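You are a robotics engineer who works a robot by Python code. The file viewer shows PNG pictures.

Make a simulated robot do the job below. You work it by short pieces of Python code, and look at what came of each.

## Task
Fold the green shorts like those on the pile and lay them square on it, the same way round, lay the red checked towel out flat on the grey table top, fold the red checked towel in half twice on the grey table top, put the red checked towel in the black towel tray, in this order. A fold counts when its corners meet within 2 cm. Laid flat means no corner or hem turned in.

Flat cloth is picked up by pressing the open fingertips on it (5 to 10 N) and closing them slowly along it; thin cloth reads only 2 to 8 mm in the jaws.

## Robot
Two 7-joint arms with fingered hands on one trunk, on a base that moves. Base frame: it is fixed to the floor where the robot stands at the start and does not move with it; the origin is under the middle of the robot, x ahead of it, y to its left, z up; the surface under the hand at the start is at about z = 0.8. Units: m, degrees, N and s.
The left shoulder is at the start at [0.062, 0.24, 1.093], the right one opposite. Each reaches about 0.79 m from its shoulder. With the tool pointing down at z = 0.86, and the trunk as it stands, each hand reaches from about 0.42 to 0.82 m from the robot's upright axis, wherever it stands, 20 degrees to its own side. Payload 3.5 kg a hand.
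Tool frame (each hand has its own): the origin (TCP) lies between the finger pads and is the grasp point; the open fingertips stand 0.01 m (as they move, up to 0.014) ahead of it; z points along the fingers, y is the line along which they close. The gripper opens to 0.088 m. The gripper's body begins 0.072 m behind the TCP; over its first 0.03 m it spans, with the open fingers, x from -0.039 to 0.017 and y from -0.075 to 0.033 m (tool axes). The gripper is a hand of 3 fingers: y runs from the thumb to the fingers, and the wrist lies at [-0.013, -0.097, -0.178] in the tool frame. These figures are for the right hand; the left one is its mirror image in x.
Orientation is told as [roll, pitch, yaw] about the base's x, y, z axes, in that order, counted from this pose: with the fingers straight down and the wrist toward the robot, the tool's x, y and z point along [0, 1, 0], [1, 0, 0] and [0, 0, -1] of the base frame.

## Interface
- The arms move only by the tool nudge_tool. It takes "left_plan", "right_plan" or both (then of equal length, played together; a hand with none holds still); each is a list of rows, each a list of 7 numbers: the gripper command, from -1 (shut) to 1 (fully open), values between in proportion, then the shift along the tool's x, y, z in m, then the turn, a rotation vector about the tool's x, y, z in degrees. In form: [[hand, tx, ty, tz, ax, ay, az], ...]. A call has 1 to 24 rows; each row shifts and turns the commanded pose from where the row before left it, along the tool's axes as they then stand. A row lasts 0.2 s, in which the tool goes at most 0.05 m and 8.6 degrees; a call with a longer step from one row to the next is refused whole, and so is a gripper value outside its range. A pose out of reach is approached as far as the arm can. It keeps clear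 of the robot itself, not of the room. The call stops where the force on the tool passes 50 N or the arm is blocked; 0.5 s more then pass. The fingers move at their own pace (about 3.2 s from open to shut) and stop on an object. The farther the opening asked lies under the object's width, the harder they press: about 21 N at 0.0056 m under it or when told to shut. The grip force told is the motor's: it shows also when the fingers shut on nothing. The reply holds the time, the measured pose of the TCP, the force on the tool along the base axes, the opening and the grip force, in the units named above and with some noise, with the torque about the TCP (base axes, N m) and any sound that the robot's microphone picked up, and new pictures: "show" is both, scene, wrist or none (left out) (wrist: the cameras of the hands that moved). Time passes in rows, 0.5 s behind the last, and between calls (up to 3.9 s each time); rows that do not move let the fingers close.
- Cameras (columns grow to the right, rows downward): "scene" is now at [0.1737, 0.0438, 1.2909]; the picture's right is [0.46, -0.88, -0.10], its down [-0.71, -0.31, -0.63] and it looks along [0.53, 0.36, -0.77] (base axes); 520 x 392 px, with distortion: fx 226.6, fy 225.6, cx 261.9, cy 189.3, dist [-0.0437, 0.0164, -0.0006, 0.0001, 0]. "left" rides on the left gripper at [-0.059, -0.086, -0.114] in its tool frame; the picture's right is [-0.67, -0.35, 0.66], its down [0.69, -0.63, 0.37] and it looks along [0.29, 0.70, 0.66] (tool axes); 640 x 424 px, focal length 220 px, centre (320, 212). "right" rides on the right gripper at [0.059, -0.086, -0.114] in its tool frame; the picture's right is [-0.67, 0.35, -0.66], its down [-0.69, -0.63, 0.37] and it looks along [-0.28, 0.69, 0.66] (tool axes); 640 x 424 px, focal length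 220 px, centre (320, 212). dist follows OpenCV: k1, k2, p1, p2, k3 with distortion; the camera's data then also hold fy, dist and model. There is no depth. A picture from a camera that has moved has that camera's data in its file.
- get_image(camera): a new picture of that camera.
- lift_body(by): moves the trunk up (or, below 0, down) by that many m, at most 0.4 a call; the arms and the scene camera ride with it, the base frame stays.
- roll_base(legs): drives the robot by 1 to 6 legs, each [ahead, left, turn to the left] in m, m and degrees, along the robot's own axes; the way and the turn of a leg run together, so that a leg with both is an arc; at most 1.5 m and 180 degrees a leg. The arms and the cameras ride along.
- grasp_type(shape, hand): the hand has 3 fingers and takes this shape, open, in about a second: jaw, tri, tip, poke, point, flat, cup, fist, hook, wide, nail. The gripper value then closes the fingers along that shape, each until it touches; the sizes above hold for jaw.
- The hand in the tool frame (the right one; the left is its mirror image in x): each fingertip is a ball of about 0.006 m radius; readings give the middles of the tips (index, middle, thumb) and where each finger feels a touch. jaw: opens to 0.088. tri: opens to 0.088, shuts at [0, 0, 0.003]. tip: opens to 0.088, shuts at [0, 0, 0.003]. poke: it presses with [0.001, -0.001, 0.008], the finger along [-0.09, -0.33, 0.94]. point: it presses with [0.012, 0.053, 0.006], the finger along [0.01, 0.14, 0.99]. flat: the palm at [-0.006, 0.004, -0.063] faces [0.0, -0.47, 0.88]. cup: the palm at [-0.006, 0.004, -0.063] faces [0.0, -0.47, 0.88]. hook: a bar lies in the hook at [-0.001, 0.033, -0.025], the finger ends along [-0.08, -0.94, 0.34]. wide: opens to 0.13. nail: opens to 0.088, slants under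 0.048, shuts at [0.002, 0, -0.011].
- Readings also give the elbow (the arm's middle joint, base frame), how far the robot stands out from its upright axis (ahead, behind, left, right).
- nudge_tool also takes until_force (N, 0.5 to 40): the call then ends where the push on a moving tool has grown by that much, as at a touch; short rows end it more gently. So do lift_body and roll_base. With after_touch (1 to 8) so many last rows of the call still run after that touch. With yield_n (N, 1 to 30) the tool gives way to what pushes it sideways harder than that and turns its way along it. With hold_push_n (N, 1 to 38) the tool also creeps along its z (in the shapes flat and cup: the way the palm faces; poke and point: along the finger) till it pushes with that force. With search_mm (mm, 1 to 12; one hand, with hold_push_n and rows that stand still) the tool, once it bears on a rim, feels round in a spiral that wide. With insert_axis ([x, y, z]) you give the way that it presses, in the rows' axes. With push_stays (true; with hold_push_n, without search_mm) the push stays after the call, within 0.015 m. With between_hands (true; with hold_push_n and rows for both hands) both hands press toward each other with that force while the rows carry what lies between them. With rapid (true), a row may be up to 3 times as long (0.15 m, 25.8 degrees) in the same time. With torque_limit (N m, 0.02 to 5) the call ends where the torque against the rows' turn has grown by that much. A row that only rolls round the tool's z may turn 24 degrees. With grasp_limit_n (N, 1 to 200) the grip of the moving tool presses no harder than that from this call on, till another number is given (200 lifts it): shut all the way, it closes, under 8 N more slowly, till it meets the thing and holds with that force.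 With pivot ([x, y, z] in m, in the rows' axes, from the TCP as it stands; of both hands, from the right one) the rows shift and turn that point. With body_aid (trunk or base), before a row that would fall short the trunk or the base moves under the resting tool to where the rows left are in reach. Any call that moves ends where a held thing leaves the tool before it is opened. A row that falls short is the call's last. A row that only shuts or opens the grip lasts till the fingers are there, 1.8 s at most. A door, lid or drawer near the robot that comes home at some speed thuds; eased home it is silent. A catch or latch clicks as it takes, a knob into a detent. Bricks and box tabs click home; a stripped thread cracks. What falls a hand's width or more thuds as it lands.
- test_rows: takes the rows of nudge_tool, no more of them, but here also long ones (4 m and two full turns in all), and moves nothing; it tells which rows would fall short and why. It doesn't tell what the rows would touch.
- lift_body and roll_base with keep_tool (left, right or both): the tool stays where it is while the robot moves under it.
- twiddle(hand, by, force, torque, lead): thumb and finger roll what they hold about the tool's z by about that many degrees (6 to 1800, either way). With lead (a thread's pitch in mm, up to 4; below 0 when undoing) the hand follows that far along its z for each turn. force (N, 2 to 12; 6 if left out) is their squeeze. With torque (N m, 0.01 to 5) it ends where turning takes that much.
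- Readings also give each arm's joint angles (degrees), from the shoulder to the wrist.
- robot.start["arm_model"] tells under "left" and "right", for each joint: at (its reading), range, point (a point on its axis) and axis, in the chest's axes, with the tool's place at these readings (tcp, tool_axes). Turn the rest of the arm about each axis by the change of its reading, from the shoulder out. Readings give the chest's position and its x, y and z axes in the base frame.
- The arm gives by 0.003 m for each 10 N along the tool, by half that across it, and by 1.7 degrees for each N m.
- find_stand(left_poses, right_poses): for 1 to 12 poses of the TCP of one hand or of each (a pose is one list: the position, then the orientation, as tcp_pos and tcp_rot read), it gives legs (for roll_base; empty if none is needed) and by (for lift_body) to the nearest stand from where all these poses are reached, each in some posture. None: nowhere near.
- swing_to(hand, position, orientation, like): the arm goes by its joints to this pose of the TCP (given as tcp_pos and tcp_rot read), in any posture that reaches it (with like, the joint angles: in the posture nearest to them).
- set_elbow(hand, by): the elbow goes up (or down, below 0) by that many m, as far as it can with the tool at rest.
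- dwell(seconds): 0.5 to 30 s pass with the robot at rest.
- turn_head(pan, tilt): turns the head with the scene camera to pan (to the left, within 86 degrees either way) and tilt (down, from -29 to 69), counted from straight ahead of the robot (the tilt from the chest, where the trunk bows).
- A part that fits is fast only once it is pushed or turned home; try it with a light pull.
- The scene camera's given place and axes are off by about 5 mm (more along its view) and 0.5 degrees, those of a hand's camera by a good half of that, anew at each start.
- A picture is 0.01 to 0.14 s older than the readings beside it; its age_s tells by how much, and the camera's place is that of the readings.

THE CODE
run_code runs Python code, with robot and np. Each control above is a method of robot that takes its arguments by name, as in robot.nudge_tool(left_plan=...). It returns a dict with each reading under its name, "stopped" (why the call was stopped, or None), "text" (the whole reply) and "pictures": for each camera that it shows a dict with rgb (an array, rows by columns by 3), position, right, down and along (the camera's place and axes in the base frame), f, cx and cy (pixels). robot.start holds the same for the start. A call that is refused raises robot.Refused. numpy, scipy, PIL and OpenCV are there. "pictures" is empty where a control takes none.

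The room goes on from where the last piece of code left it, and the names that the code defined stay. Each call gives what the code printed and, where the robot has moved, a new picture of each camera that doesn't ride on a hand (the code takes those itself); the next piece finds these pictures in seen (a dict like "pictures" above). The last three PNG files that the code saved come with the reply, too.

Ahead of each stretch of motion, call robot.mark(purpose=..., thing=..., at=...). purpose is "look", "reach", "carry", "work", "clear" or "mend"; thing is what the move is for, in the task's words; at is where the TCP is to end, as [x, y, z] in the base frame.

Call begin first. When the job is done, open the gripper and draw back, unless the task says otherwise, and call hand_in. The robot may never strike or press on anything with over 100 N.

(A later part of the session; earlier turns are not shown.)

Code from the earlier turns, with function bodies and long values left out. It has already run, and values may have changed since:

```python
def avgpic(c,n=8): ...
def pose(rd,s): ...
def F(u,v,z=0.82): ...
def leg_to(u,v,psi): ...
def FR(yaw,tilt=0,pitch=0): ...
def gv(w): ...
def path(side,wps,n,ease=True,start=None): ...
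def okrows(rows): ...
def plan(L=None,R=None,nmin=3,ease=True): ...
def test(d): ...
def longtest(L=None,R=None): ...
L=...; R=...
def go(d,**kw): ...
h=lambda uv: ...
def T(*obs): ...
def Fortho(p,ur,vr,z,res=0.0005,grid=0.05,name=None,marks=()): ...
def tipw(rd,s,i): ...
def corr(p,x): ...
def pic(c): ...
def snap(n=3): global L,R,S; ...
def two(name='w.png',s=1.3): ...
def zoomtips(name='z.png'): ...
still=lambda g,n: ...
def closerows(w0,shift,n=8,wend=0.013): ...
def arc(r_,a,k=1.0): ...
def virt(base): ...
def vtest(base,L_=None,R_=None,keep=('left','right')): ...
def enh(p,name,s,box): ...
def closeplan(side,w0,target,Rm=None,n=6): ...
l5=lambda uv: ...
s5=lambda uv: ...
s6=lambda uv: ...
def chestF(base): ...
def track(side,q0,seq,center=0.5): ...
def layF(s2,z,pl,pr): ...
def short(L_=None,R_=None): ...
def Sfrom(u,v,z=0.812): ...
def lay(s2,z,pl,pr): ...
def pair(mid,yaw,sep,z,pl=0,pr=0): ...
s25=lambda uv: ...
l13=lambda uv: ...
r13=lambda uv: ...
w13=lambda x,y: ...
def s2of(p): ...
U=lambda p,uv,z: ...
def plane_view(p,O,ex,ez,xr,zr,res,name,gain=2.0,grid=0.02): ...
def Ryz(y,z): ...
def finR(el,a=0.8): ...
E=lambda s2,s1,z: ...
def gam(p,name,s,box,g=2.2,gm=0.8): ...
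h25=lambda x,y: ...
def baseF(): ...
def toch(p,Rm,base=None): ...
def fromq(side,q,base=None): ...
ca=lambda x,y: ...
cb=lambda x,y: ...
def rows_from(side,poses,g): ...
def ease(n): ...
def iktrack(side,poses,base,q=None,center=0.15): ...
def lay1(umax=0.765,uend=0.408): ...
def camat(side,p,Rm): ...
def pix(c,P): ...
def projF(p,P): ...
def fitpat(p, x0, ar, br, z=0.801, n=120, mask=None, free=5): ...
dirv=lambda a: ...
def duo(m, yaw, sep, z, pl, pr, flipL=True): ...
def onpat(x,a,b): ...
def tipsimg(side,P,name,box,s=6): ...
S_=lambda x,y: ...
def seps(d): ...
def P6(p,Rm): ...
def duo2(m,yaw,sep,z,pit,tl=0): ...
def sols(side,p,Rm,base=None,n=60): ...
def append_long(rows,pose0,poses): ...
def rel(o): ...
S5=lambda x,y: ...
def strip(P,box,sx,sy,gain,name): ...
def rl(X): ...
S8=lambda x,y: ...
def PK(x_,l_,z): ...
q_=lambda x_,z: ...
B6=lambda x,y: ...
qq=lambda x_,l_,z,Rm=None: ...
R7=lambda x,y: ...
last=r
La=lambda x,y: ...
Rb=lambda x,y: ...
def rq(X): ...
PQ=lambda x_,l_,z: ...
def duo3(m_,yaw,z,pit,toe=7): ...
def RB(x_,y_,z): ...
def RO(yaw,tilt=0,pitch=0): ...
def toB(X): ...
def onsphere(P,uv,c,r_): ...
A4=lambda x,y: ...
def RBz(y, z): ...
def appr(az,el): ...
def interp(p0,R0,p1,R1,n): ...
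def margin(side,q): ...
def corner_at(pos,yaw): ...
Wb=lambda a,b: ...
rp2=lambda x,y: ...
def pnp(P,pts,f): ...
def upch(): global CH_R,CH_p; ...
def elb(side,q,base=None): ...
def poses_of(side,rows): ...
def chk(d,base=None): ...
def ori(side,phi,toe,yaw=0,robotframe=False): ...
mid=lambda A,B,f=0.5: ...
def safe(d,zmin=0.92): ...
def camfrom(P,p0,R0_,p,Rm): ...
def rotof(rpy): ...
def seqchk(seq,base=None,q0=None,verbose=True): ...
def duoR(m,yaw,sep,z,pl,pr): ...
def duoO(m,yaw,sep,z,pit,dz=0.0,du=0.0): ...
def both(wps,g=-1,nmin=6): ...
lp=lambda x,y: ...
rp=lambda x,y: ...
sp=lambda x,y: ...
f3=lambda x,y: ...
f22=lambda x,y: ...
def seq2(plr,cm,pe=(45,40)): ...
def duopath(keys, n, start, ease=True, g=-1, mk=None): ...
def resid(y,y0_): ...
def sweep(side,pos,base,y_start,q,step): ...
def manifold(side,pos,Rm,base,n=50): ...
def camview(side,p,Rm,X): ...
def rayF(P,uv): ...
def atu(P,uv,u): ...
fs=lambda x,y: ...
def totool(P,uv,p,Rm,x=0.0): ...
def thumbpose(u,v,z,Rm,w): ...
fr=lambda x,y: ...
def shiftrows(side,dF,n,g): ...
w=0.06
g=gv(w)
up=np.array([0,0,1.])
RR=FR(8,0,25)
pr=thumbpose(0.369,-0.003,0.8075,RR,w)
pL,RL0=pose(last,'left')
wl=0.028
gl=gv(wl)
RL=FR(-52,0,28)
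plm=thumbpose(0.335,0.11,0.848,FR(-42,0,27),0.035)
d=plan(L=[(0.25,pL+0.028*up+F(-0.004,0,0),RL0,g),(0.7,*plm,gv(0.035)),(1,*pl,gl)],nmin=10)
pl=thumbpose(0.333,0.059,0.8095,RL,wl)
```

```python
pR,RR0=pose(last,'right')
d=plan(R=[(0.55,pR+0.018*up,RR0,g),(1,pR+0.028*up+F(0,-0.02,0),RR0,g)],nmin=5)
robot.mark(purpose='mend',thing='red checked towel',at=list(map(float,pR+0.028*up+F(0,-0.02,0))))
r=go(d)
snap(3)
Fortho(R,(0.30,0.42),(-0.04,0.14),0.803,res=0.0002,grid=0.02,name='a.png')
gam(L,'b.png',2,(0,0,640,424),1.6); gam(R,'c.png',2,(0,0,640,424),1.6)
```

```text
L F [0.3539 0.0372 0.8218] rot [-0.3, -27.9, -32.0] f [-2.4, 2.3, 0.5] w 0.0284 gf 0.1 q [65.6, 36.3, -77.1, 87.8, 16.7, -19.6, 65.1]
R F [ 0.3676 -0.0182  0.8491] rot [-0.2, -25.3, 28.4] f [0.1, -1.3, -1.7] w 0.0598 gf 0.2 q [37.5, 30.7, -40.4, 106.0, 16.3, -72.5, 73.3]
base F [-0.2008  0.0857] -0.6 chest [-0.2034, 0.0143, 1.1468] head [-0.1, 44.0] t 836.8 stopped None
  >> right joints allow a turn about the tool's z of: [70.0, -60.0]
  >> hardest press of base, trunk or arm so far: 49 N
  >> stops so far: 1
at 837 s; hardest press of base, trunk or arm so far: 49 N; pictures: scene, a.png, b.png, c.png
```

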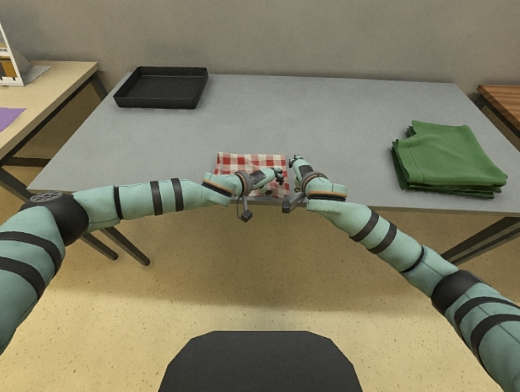

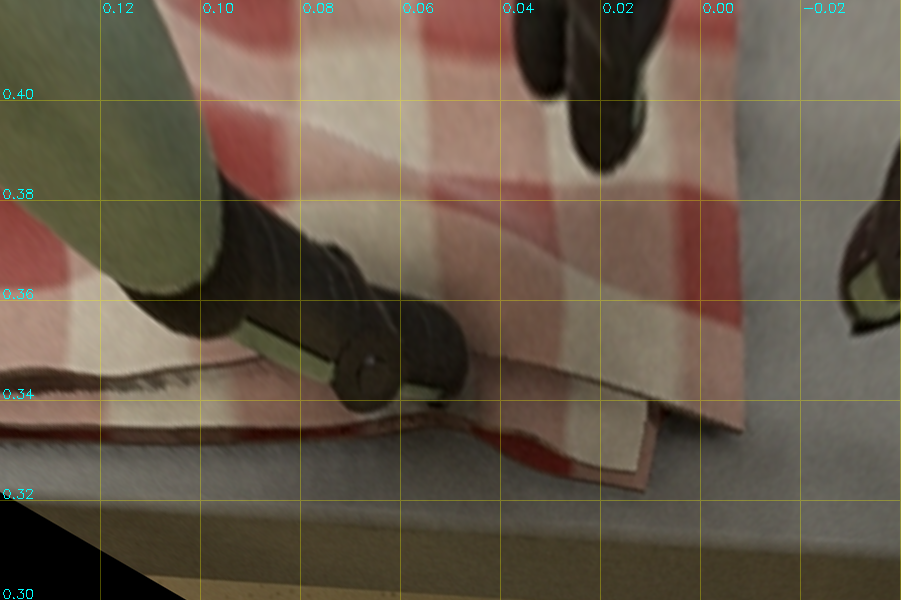

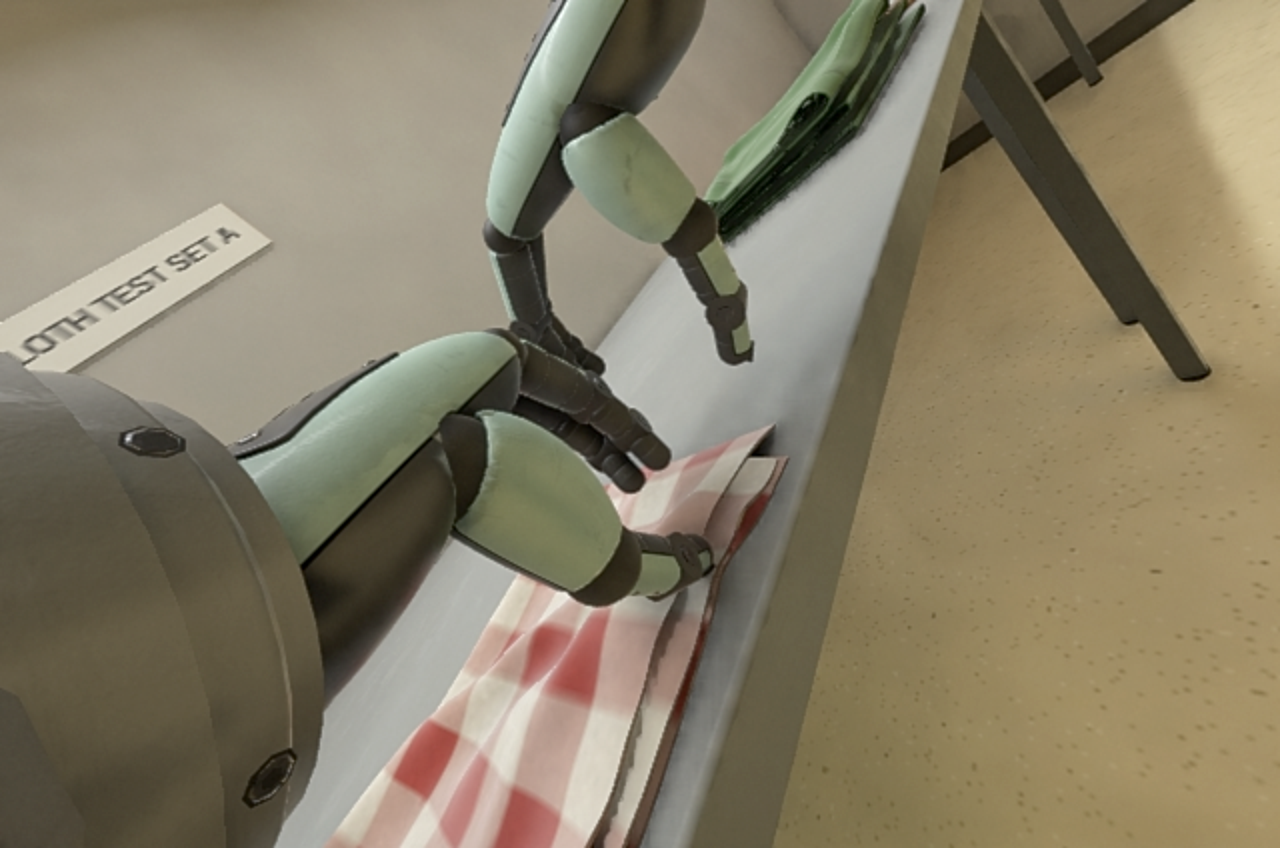

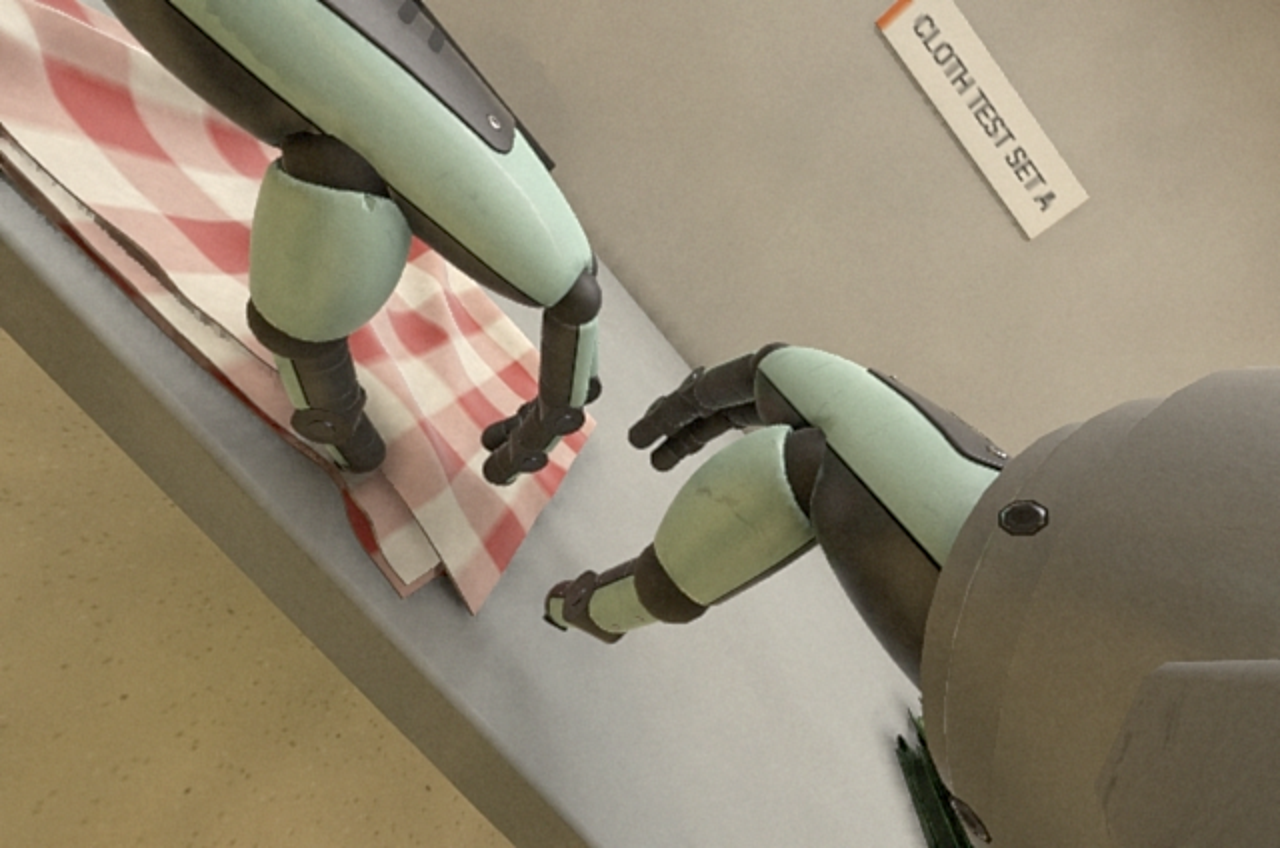

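```python
pL,RL0=pose(last,'left'); pR,RR0=pose(last,'right')
wl=0.04; gl=gv(wl); RL=FR(-30,0,25); wr=0.05; gr=gv(wr); RR=FR(13,0,25)
pl=thumbpose(0.356,0.128,0.832,RL,wl); pr=thumbpose(0.329,0.021,0.828,RR,wr)
d=plan(L=[(0.35,pL+0.022*up,RL0,gv(0.028)),(1,*pl,gl)],R=[(0.45,pR,RR0,g),(1,*pr,gr)],nmin=9)
robot.mark(purpose='mend',thing='red checked towel',at=list(map(float,pl[0])))
if safe(d,0.9):
    r=go(d)
    snap(3)
    Fortho(R,(0.30,0.42),(-0.04,0.14),0.803,res=0.0002,grid=0.02,name='a.png')
    gam(L,'b.png',2,(0,0,640,424),1.6); gam(R,'c.png',2,(0,0,640,424),1.6)
```

```text
left 9 ikerr 0.0 margin 46.0 elbow z over table 9 min 1.012 end q [58, 42, -65, 98, 22, -46, 76]
right 9 ikerr 0.0 margin 39.0 elbow z over table 9 min 0.916 end q [39, 26, -43, 103, 15, -71, 71]
SAFE
L F [0.3763 0.1167 0.8457] rot [0.1, -25.4, -10.3] f [0.8, 0.5, 0.1] w 0.0392 gf 0.0 q [59.2, 42.9, -67.3, 99.2, 19.9, -47.0, 79.5]
R F [0.3561 0.0277 0.8439] rot [-0.2, -25.0, 32.7] f [-0.3, -1.2, -1.9] w 0.0498 gf 0.2 q [39.4, 26.9, -44.4, 104.6, 15.1, -72.4, 73.1]
base F [-0.2008  0.0857] -0.6 chest [-0.2034, 0.0148, 1.1471] head [-0.1, 44.0] t 839.2 stopped None
  >> left joints allow a turn about the tool's z of: [220.0, -110.0]
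  >> right joints allow a turn about the tool's z of: [60.0, -60.0]
  >> hardest press of base, trunk or arm so far: 49 N
  >> stops so far: 1
at 839 s; hardest press of base, trunk or arm so far: 49 N; pictures: scene, a.png, b.png, c.png
```

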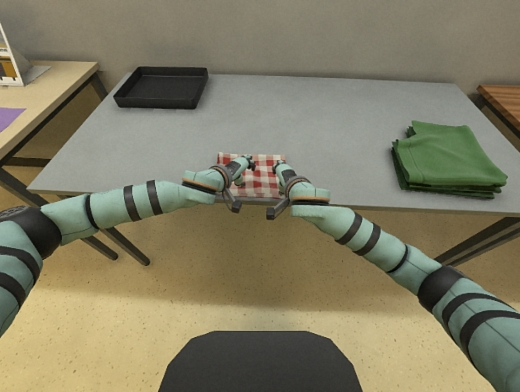

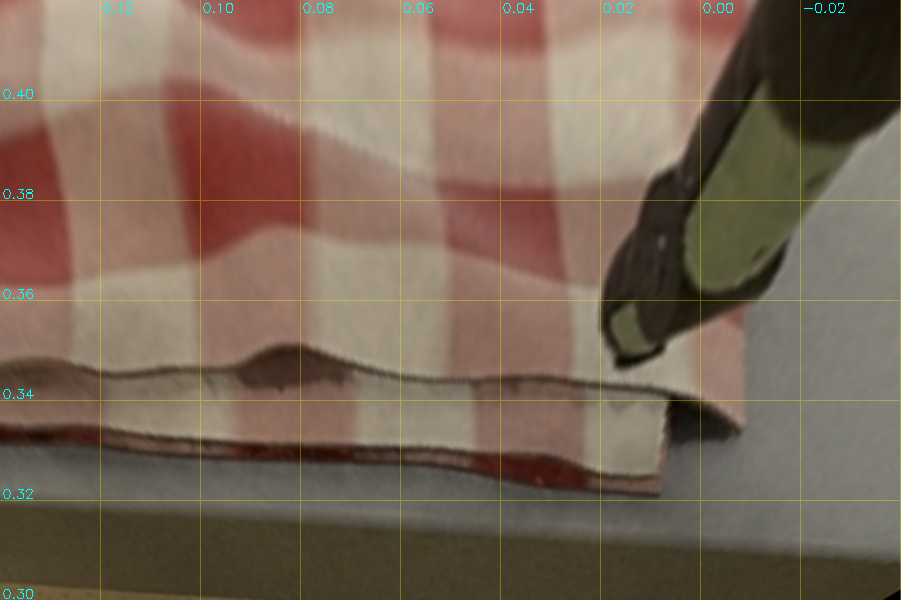

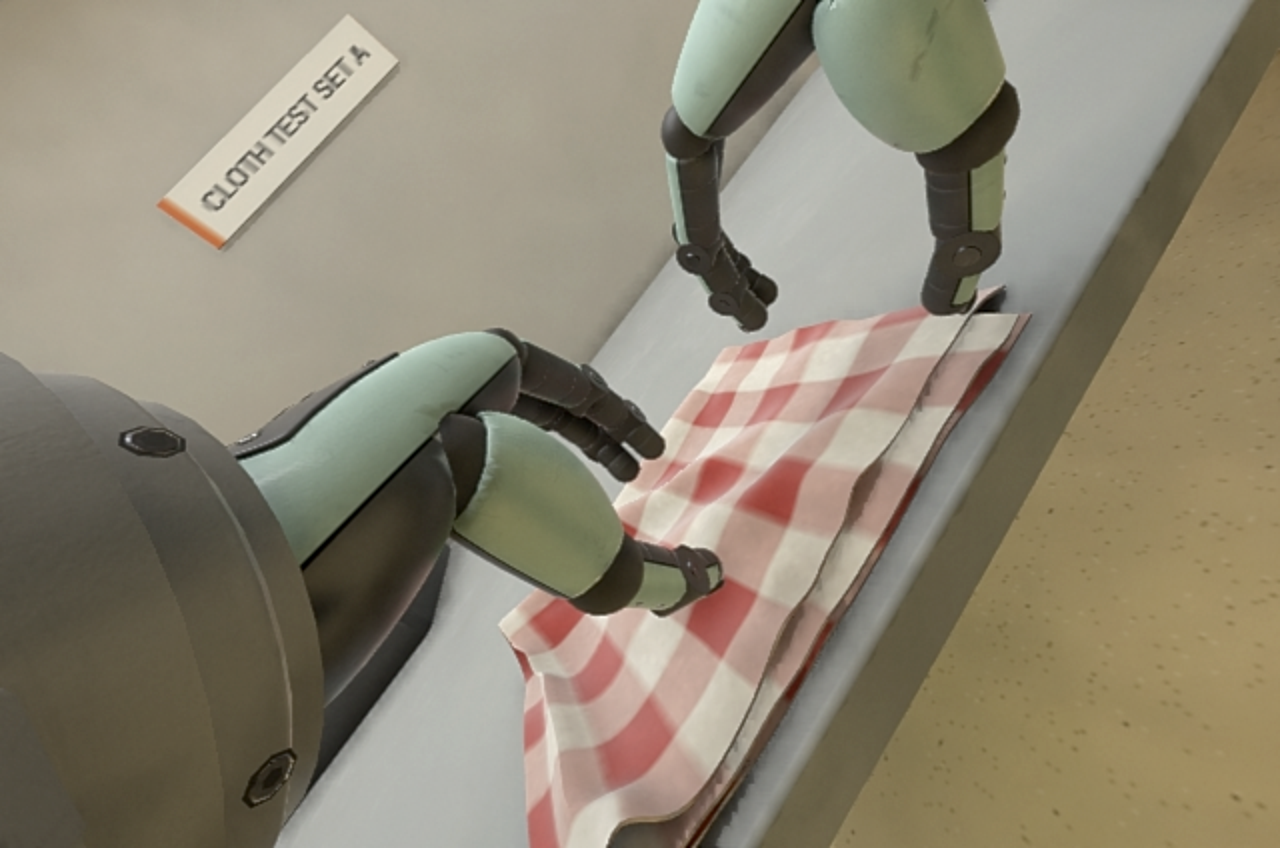

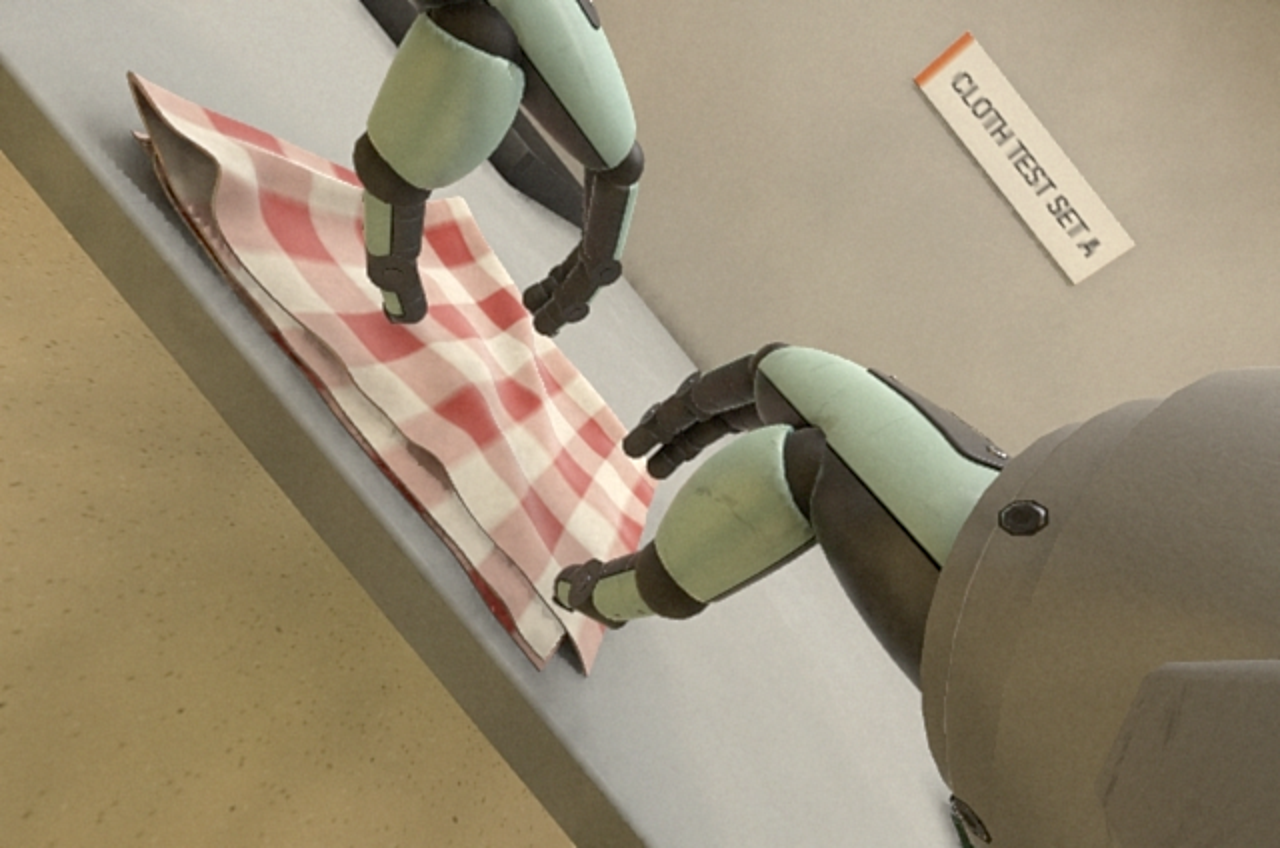

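```python
pl=thumbpose(0.353,0.126,0.812,RL,wl); pr=thumbpose(0.3285,0.019,0.8085,RR,wr)
r=go(plan(L=[(1,*pl,gl)],R=[(1,*pr,gr)],nmin=3))
r=go({'right_plan':still(gr,3)},hold_push_n=7,push_stays=True)
robot.mark(purpose='mend',thing='red checked towel',at=list(map(float,pl[0]+F(-0.005,0.02,0))))
r=go({'left_plan':still(gl,2)+shiftrows('left',(-0.005,0.020,0),7,gl)},hold_push_n=3.5)
snap(3)
Fortho(R,(0.30,0.42),(-0.04,0.14),0.803,res=0.0002,grid=0.02,name='a.png')
gam(L,'b.png',2,(0,0,640,424),1.6); gam(R,'c.png',2,(0,0,640,424),1.6)
```

```text
L F [0.3726 0.1147 0.8262] rot [-0.3, -24.9, -10.1] f [0.5, 3.3, 0.3] w 0.0392 gf 0.0 q [57.2, 41.2, -67.4, 97.2, 17.5, -45.5, 79.3]
R F [0.3552 0.0253 0.8253] rot [0.2, -25.1, 32.9] f [1.1, -0.6, 1.2] w 0.0486 gf 0.1 q [38.0, 27.2, -45.3, 102.6, 12.3, -68.2, 73.2]
base F [-0.2008  0.0857] -0.6 chest [-0.2038, 0.0148, 1.1471] head [-0.1, 44.0] t 840.3 stopped None
  >> left joints allow a turn about the tool's z of: [220.0, -110.0]
  >> right joints allow a turn about the tool's z of: [60.0, -230.0]
  >> hardest press of base, trunk or arm so far: 49 N
  >> stops so far: 1
L F [0.3725 0.1148 0.8267] rot [-0.2, -24.9, -10.2] f [0.7, 3.3, -0.1] w 0.0392 gf 0.0 q [57.3, 41.2, -67.4, 97.1, 17.5, -45.5, 79.3]
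R F [0.3561 0.0264 0.8246] rot [0.2, -24.9, 32.8] f [0.1, -1.7, 5.7] w 0.0488 gf 0.1 q [38.2, 26.9, -45.3, 102.1, 12.4, -68.0, 73.1]
base F [-0.2008  0.0857] -0.6 chest [-0.2044, 0.0147, 1.1472] head [-0.1, 44.0] t 841.2 stopped None
  >> left_mean force: [0.66, 3.22, -0.11]
  >> right_mean force: [0.27, -1.35, 3.74]
  >> right_still pressing with: 7
  >> right joints allow a turn about the tool's z of: [60.0, -230.0]
  >> hardest press of base, trunk or arm so far: 49 N
  >> stops so far: 1
L F [0.3687 0.1325 0.8236] rot [-0.1, -24.7, -9.8] f [1.5, 0.7, 4.3] w 0.0388 gf 0.1 q [55.6, 43.7, -66.8, 98.7, 17.0, -44.5, 78.9]
R F [0.3566 0.0263 0.8249] rot [0.3, -24.9, 32.8] f [-0.1, -1.0, 8.6] w 0.0494 gf 0.1 q [38.3, 26.9, -45.2, 101.8, 12.5, -67.8, 73.0]
base F [-0.2008  0.0857] -0.6 chest [-0.2051, 0.0142, 1.1472] head [-0.1, 44.0] t 843.6 stopped None
  >> right_still pressing with: 7
  >> left joints allow a turn about the tool's z of: [310.0, -110.0]
  >> hardest press of base, trunk or arm so far: 49 N
  >> stops so far: 1
at 844 s; hardest press of base, trunk or arm so far: 49 N; pictures: scene, a.png, b.png, c.png
```

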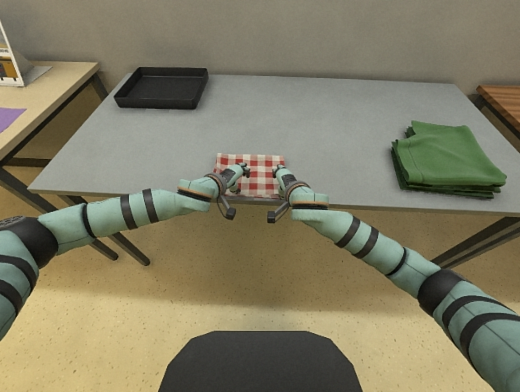

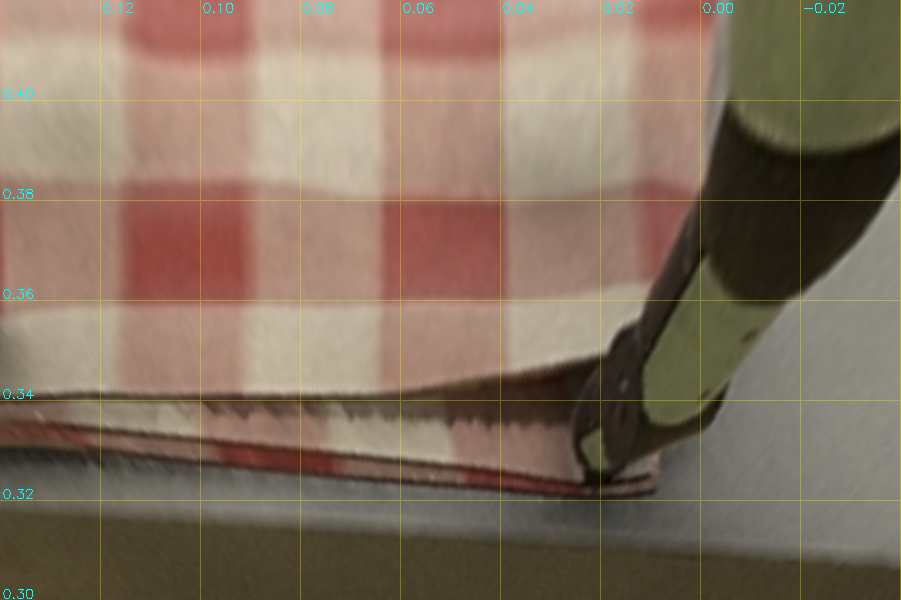

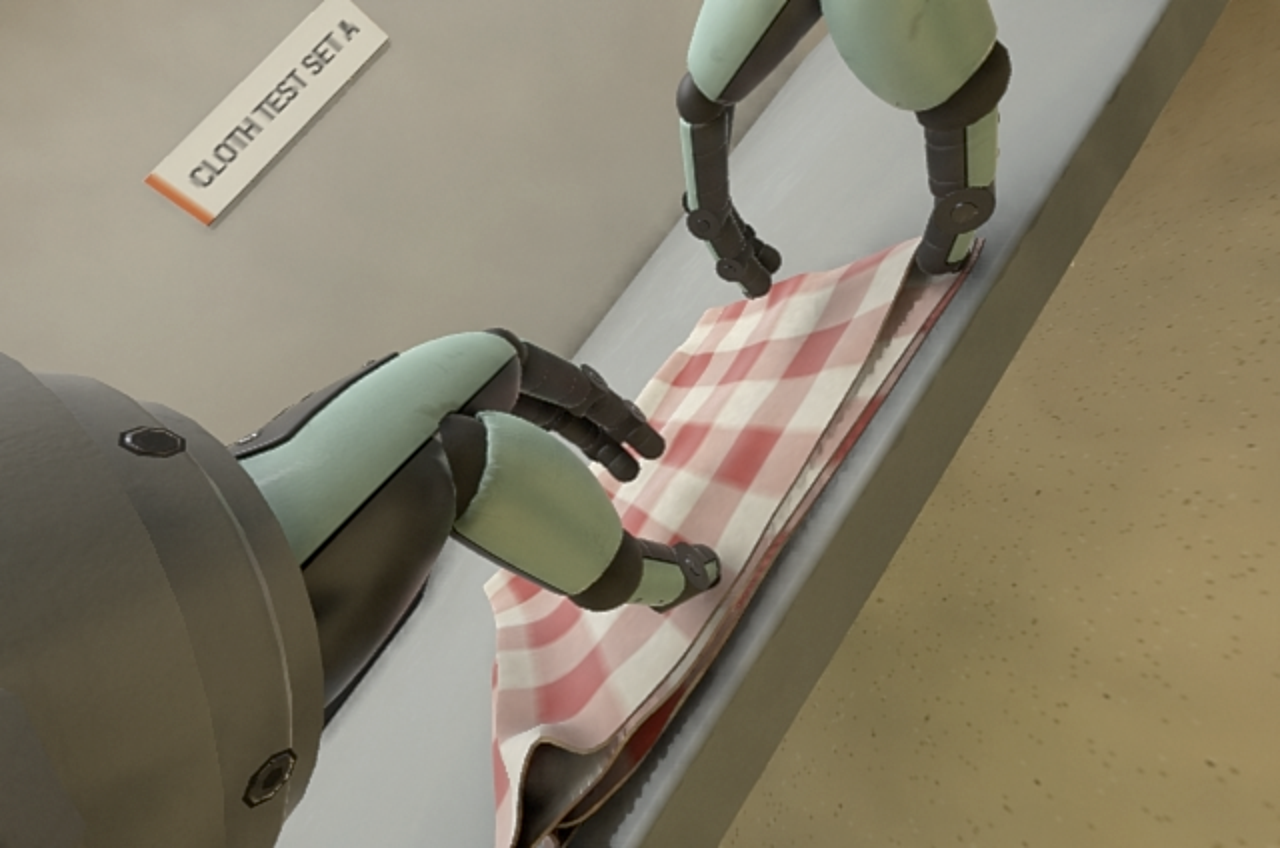

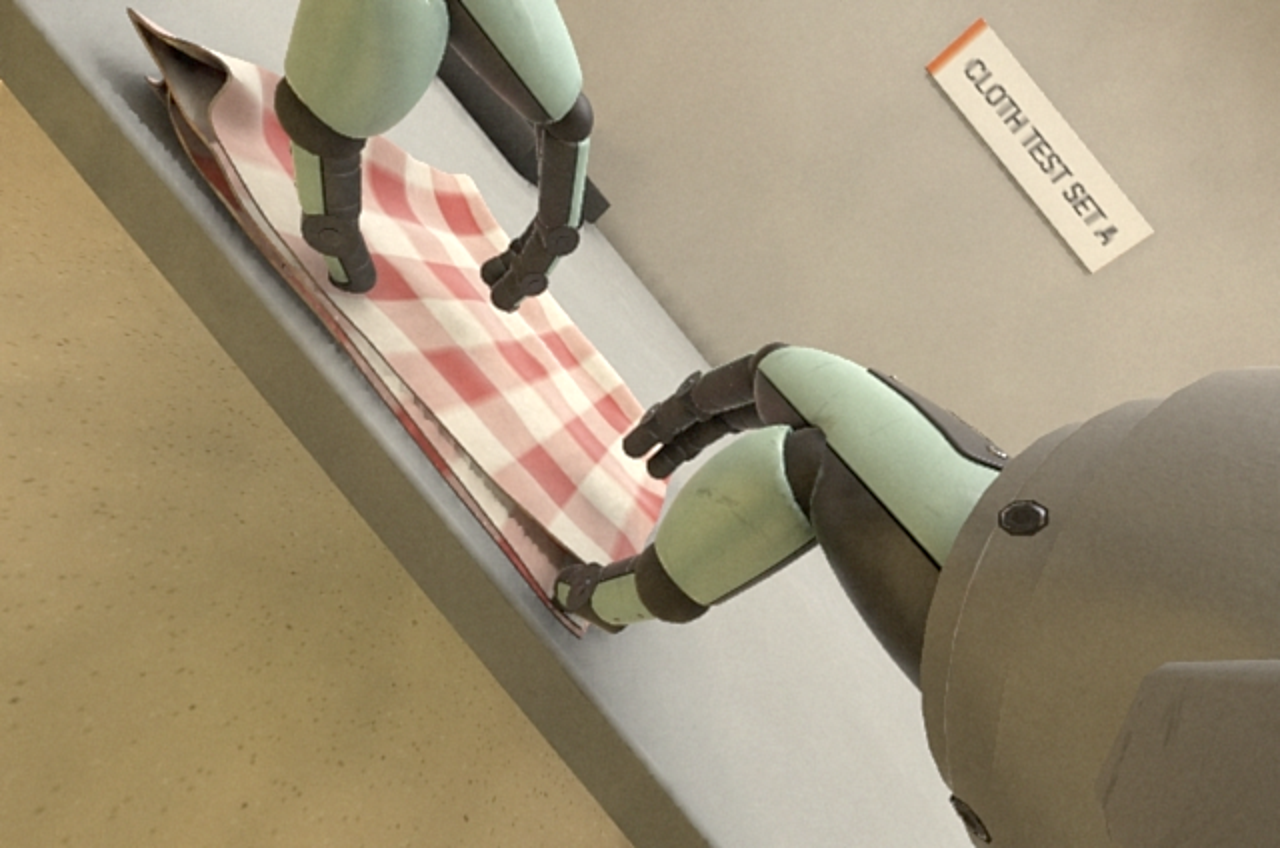

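```python
r=go({'left_plan':shiftrows('left',(-0.002,0.005,0),3,gl)},hold_push_n=3.5)
pL,RL0=pose(last,'left'); pR,RR0=pose(last,'right')
plh=thumbpose(0.35,0.19,0.85,FR(-20,0,20),0.05)
prh=thumbpose(0.335,0.015,0.845,FR(8,0,18),0.05)
d=plan(L=[(0.4,pL+0.022*up,RL0,gl),(1,*plh,gv(0.05))],R=[(0.3,pR,RR0,gr),(0.7,pR+0.022*up+F(-0.002,0,0),RR0,gr),(1,*prh,gr)],nmin=9)
robot.mark(purpose='mend',thing='red checked towel',at=list(map(float,plh[0])))
if safe(d,0.9):
    r=go(d)
    snap(3)
    Fortho(R,(0.30,0.42),(-0.04,0.14),0.803,res=0.0002,grid=0.02,name='a.png')
    gam(L,'b.png',2,(0,0,640,424),1.6); gam(R,'c.png',2,(0,0,640,424),1.6)
```

```text
L F [0.3668 0.1367 0.8235] rot [-0.2, -24.7, -9.7] f [1.7, -1.4, 4.8] w 0.0412 gf 0.1 q [55.2, 44.4, -66.6, 99.3, 16.8, -44.2, 78.9]
R F [0.3565 0.0263 0.825 ] rot [0.4, -24.9, 32.7] f [-0.4, -0.1, 8.6] w 0.0498 gf 0.2 q [38.4, 26.8, -45.2, 101.8, 12.6, -67.9, 73.0]
base F [-0.2008  0.0857] -0.6 chest [-0.2054, 0.014, 1.1472] head [-0.1, 44.0] t 844.8 stopped None
  >> right_still pressing with: 7
  >> left joints allow a turn about the tool's z of: [310.0, -110.0]
  >> hardest press of base, trunk or arm so far: 49 N
  >> stops so far: 1
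left 9 ikerr 0.0 margin 40.0 elbow z over table 9 min 1.009 end q [57, 49, -62, 104, 32, -58, 80]
right 9 ikerr 0.0 margin 40.0 elbow z over table 9 min 0.912 end q [43, 23, -39, 102, 26, -84, 72]
SAFE
L F [0.3777 0.1817 0.8608] rot [0.1, -20.0, -0.4] f [-1.3, 1.8, 0.0] w 0.0498 gf 0.1 q [58.3, 50.1, -63.5, 105.1, 31.5, -58.3, 81.9]
R F [0.3645 0.0193 0.8536] rot [0.0, -18.0, 28.1] f [-0.9, -0.4, -1.2] w 0.0498 gf 0.1 q [42.0, 23.6, -39.4, 102.7, 25.5, -84.1, 72.6]
base F [-0.2008  0.0857] -0.6 chest [-0.2034, 0.0153, 1.147] head [-0.1, 44.0] t 847.1 stopped None
  >> left joints allow a turn about the tool's z of: [320.0, -120.0]
  >> right joints allow a turn about the tool's z of: [60.0, -290.0]
  >> hardest press of base, trunk or arm so far: 49 N
  >> stops so far: 1
at 847 s; hardest press of base, trunk or arm so far: 49 N; pictures: scene, a.png, b.png, c.png
```

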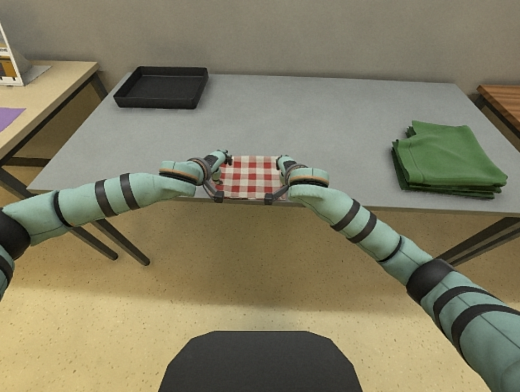

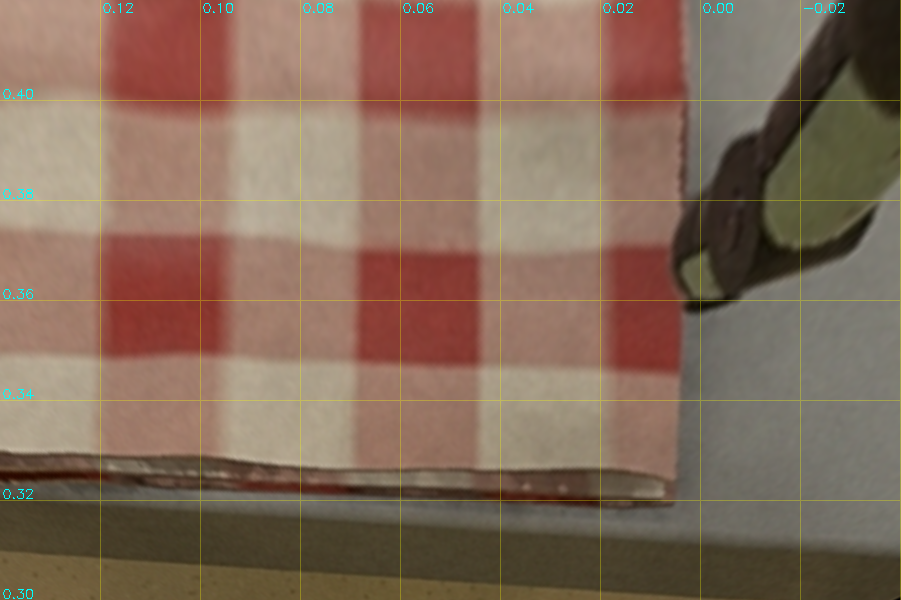

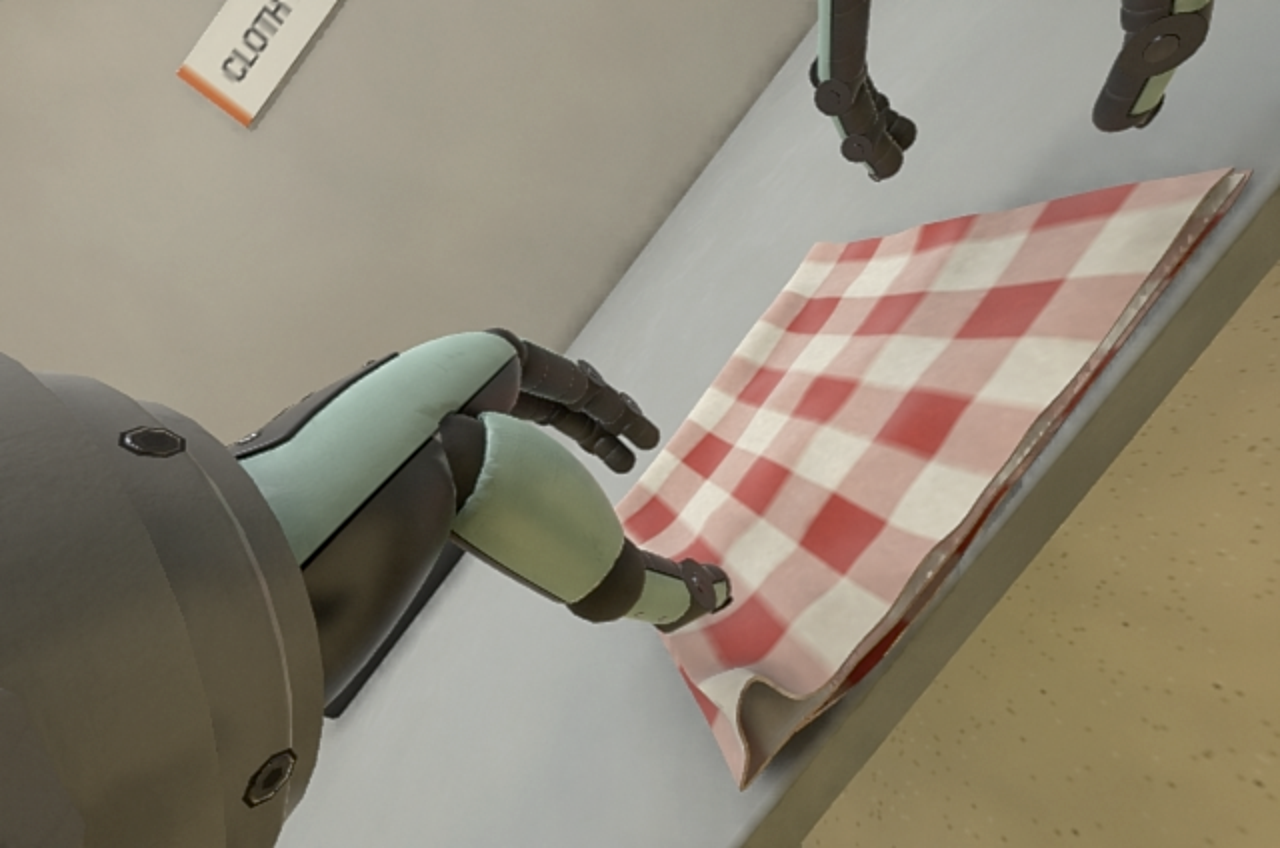

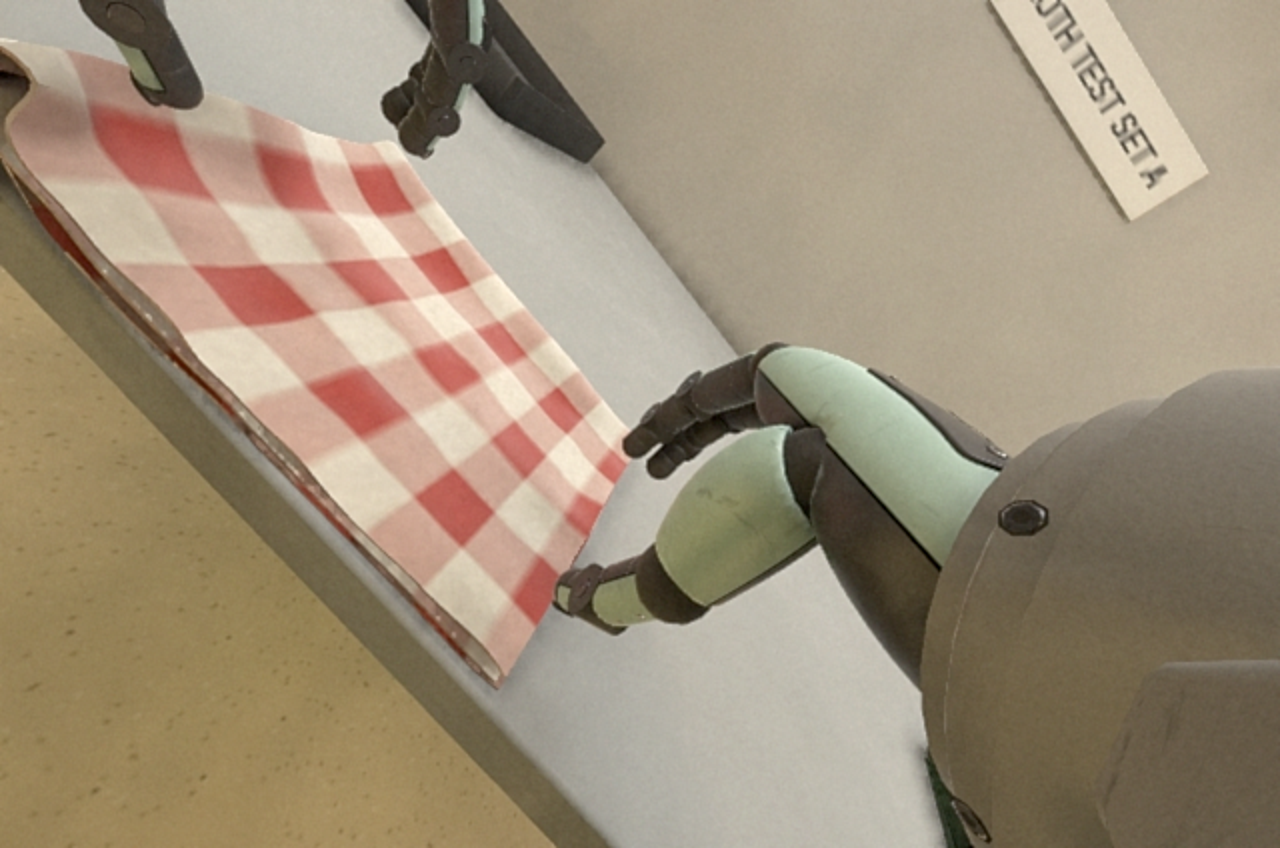

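```python
Lprev,Rprev=L,R
pl=(F(0.375,0.262,0.862),FR(-18,0,42)); pr=(F(0.375,-0.062,0.852),FR(20,0,35))
d=plan(L=[(1,*pl,gv(0.058))],R=[(1,*pr,gv(0.058))],nmin=6)
robot.mark(purpose='look',thing='red checked towel',at=list(map(float,pr[0])))
if safe(d,0.9):
    r=go(d)
    snap(4)
    Fortho(S,(0.28,0.56),(-0.06,0.30),0.805,res=0.0005,grid=0.05,name='a.png')
    gam(L,'b.png',2,(0,0,640,424),1.6); gam(R,'c.png',2,(0,0,640,424),1.6)
```

```text
left 6 ikerr 0.0 margin 37.0 elbow z over table 9 min 0.975 end q [32, 53, -45, 106, -15, -37, 92]
right 6 ikerr 0.0 margin 39.0 elbow z over table 9 min 0.923 end q [33, 42, -39, 104, 9, -40, 63]
SAFE
L F [0.3755 0.2613 0.8619] rot [0.3, -42.1, 1.5] f [-0.6, 2.5, -0.4] w 0.0568 gf 0.0 q [34.0, 54.8, -48.3, 107.4, -16.7, -38.4, 96.6]
R F [ 0.3748 -0.0631  0.8526] rot [-0.1, -34.9, 39.8] f [-1.2, -0.1, -1.3] w 0.0564 gf 0.1 q [32.4, 43.0, -39.0, 105.5, 8.5, -41.2, 64.3]
base F [-0.2008  0.0857] -0.6 chest [-0.2042, 0.0148, 1.1473] head [-0.1, 44.0] t 848.8 stopped None
  >> left joints allow a turn about the tool's z of: [280.0, -110.0]
  >> right joints allow a turn about the tool's z of: [80.0, -290.0]
  >> hardest press of base, trunk or arm so far: 49 N
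  >> stops so far: 1
at 849 s; hardest press of base, trunk or arm so far: 49 N; pictures: scene, a.png, b.png, c.png
```

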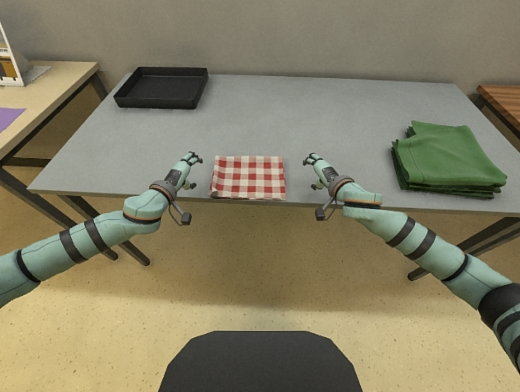

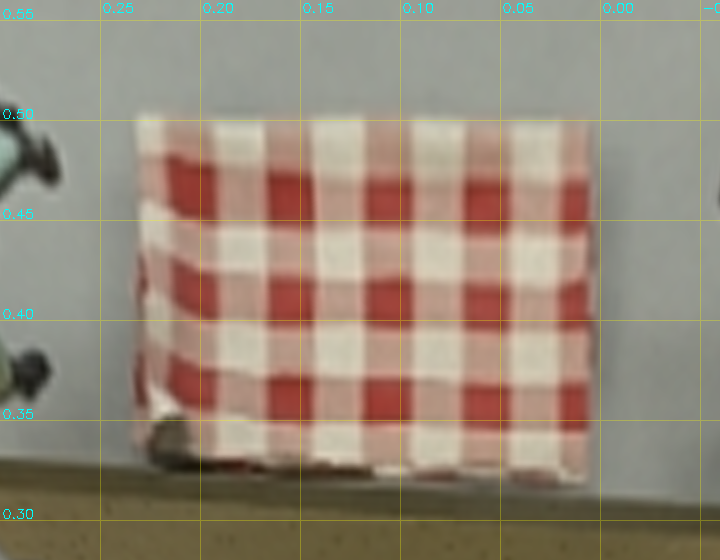

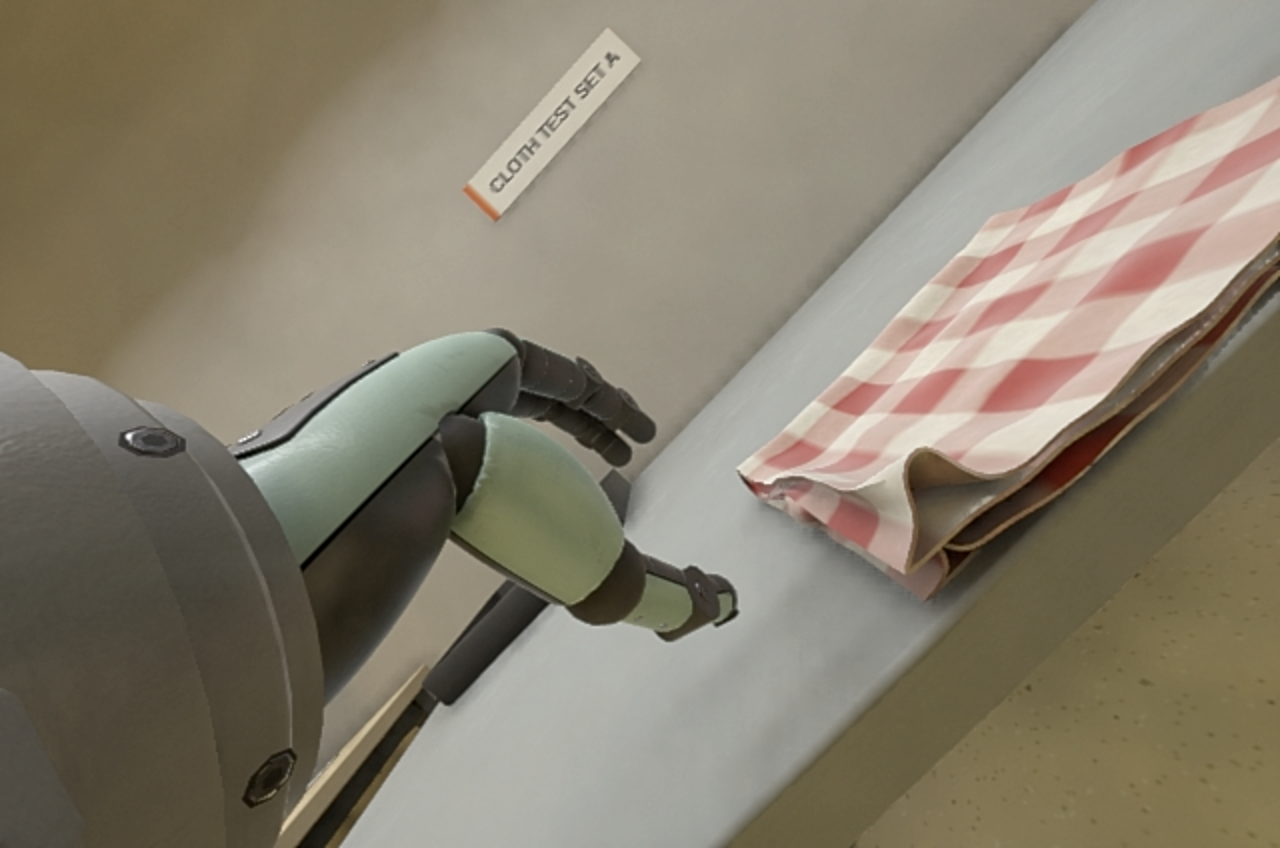

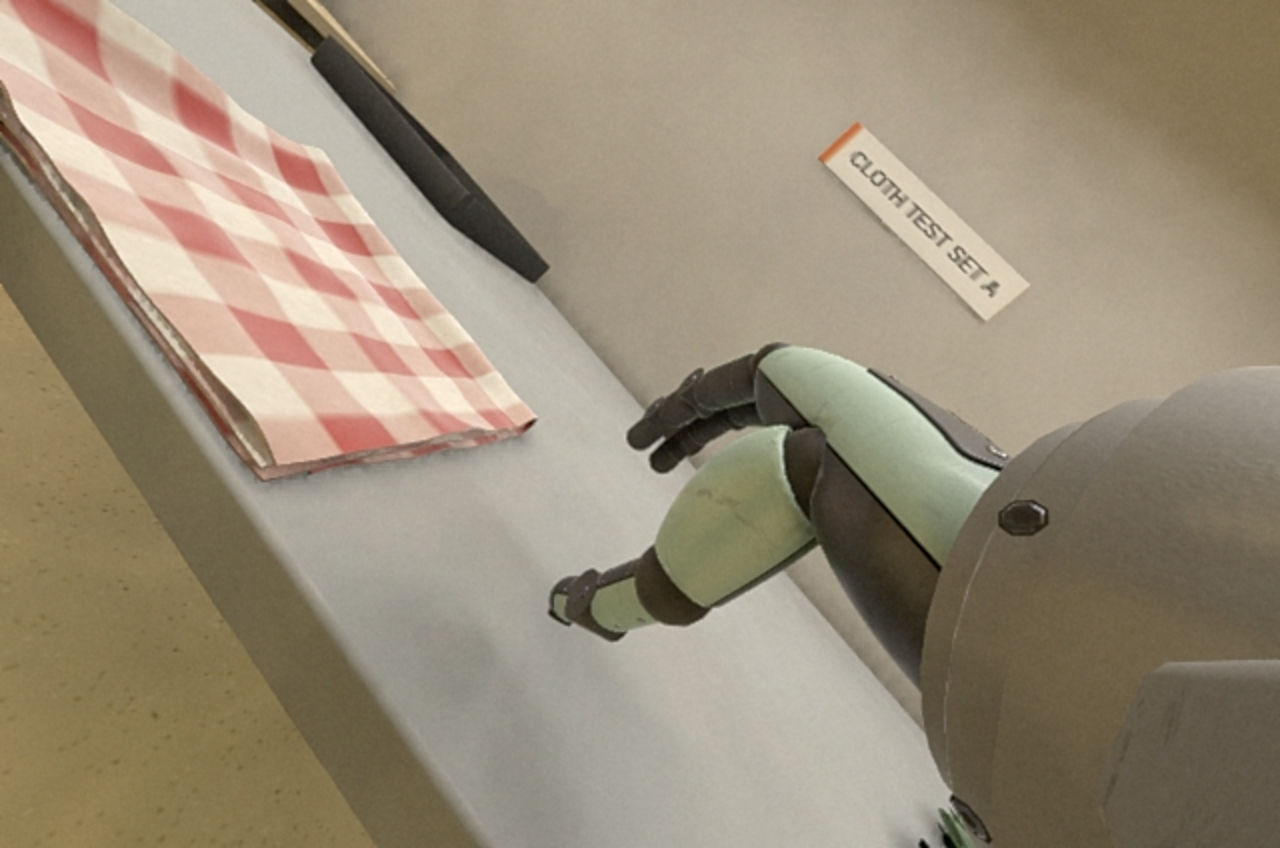

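```python
R8=avgpic('right',10); L8=avgpic('left',6)
gam(R8,'a.png',12,(115,205,215,255),1.7)
gam(R8,'b.png',12,(185,190,280,240),1.7)
gam(L8,'c.png',7,(360,200,540,320),1.6)
print('T gusset',T((L8,(453.5,287)),(Lprev,(371,395))))
for z in (0.801,0.803,0.805): print('B gusset',U(L8,(463,301),z))
for n_,uv,z in (('B2',(131,240),0.803),('T1',(138,233),0.807)): print(n_,U(R8,uv,z))
```

```text
T gusset (array([0.3291, 0.2304, 0.8147]), [0.0, 0.0])
B gusset [0.3364 0.2308 0.801 ]
B gusset [0.3339 0.2312 0.803 ]
B gusset [0.3313 0.2317 0.805 ]
B2 [0.3185 0.0039 0.803 ]
T1 [0.3202 0.0048 0.807 ]
at 849 s; hardest press of base, trunk or arm so far: 49 N; pictures: a.png, b.png, c.png
```

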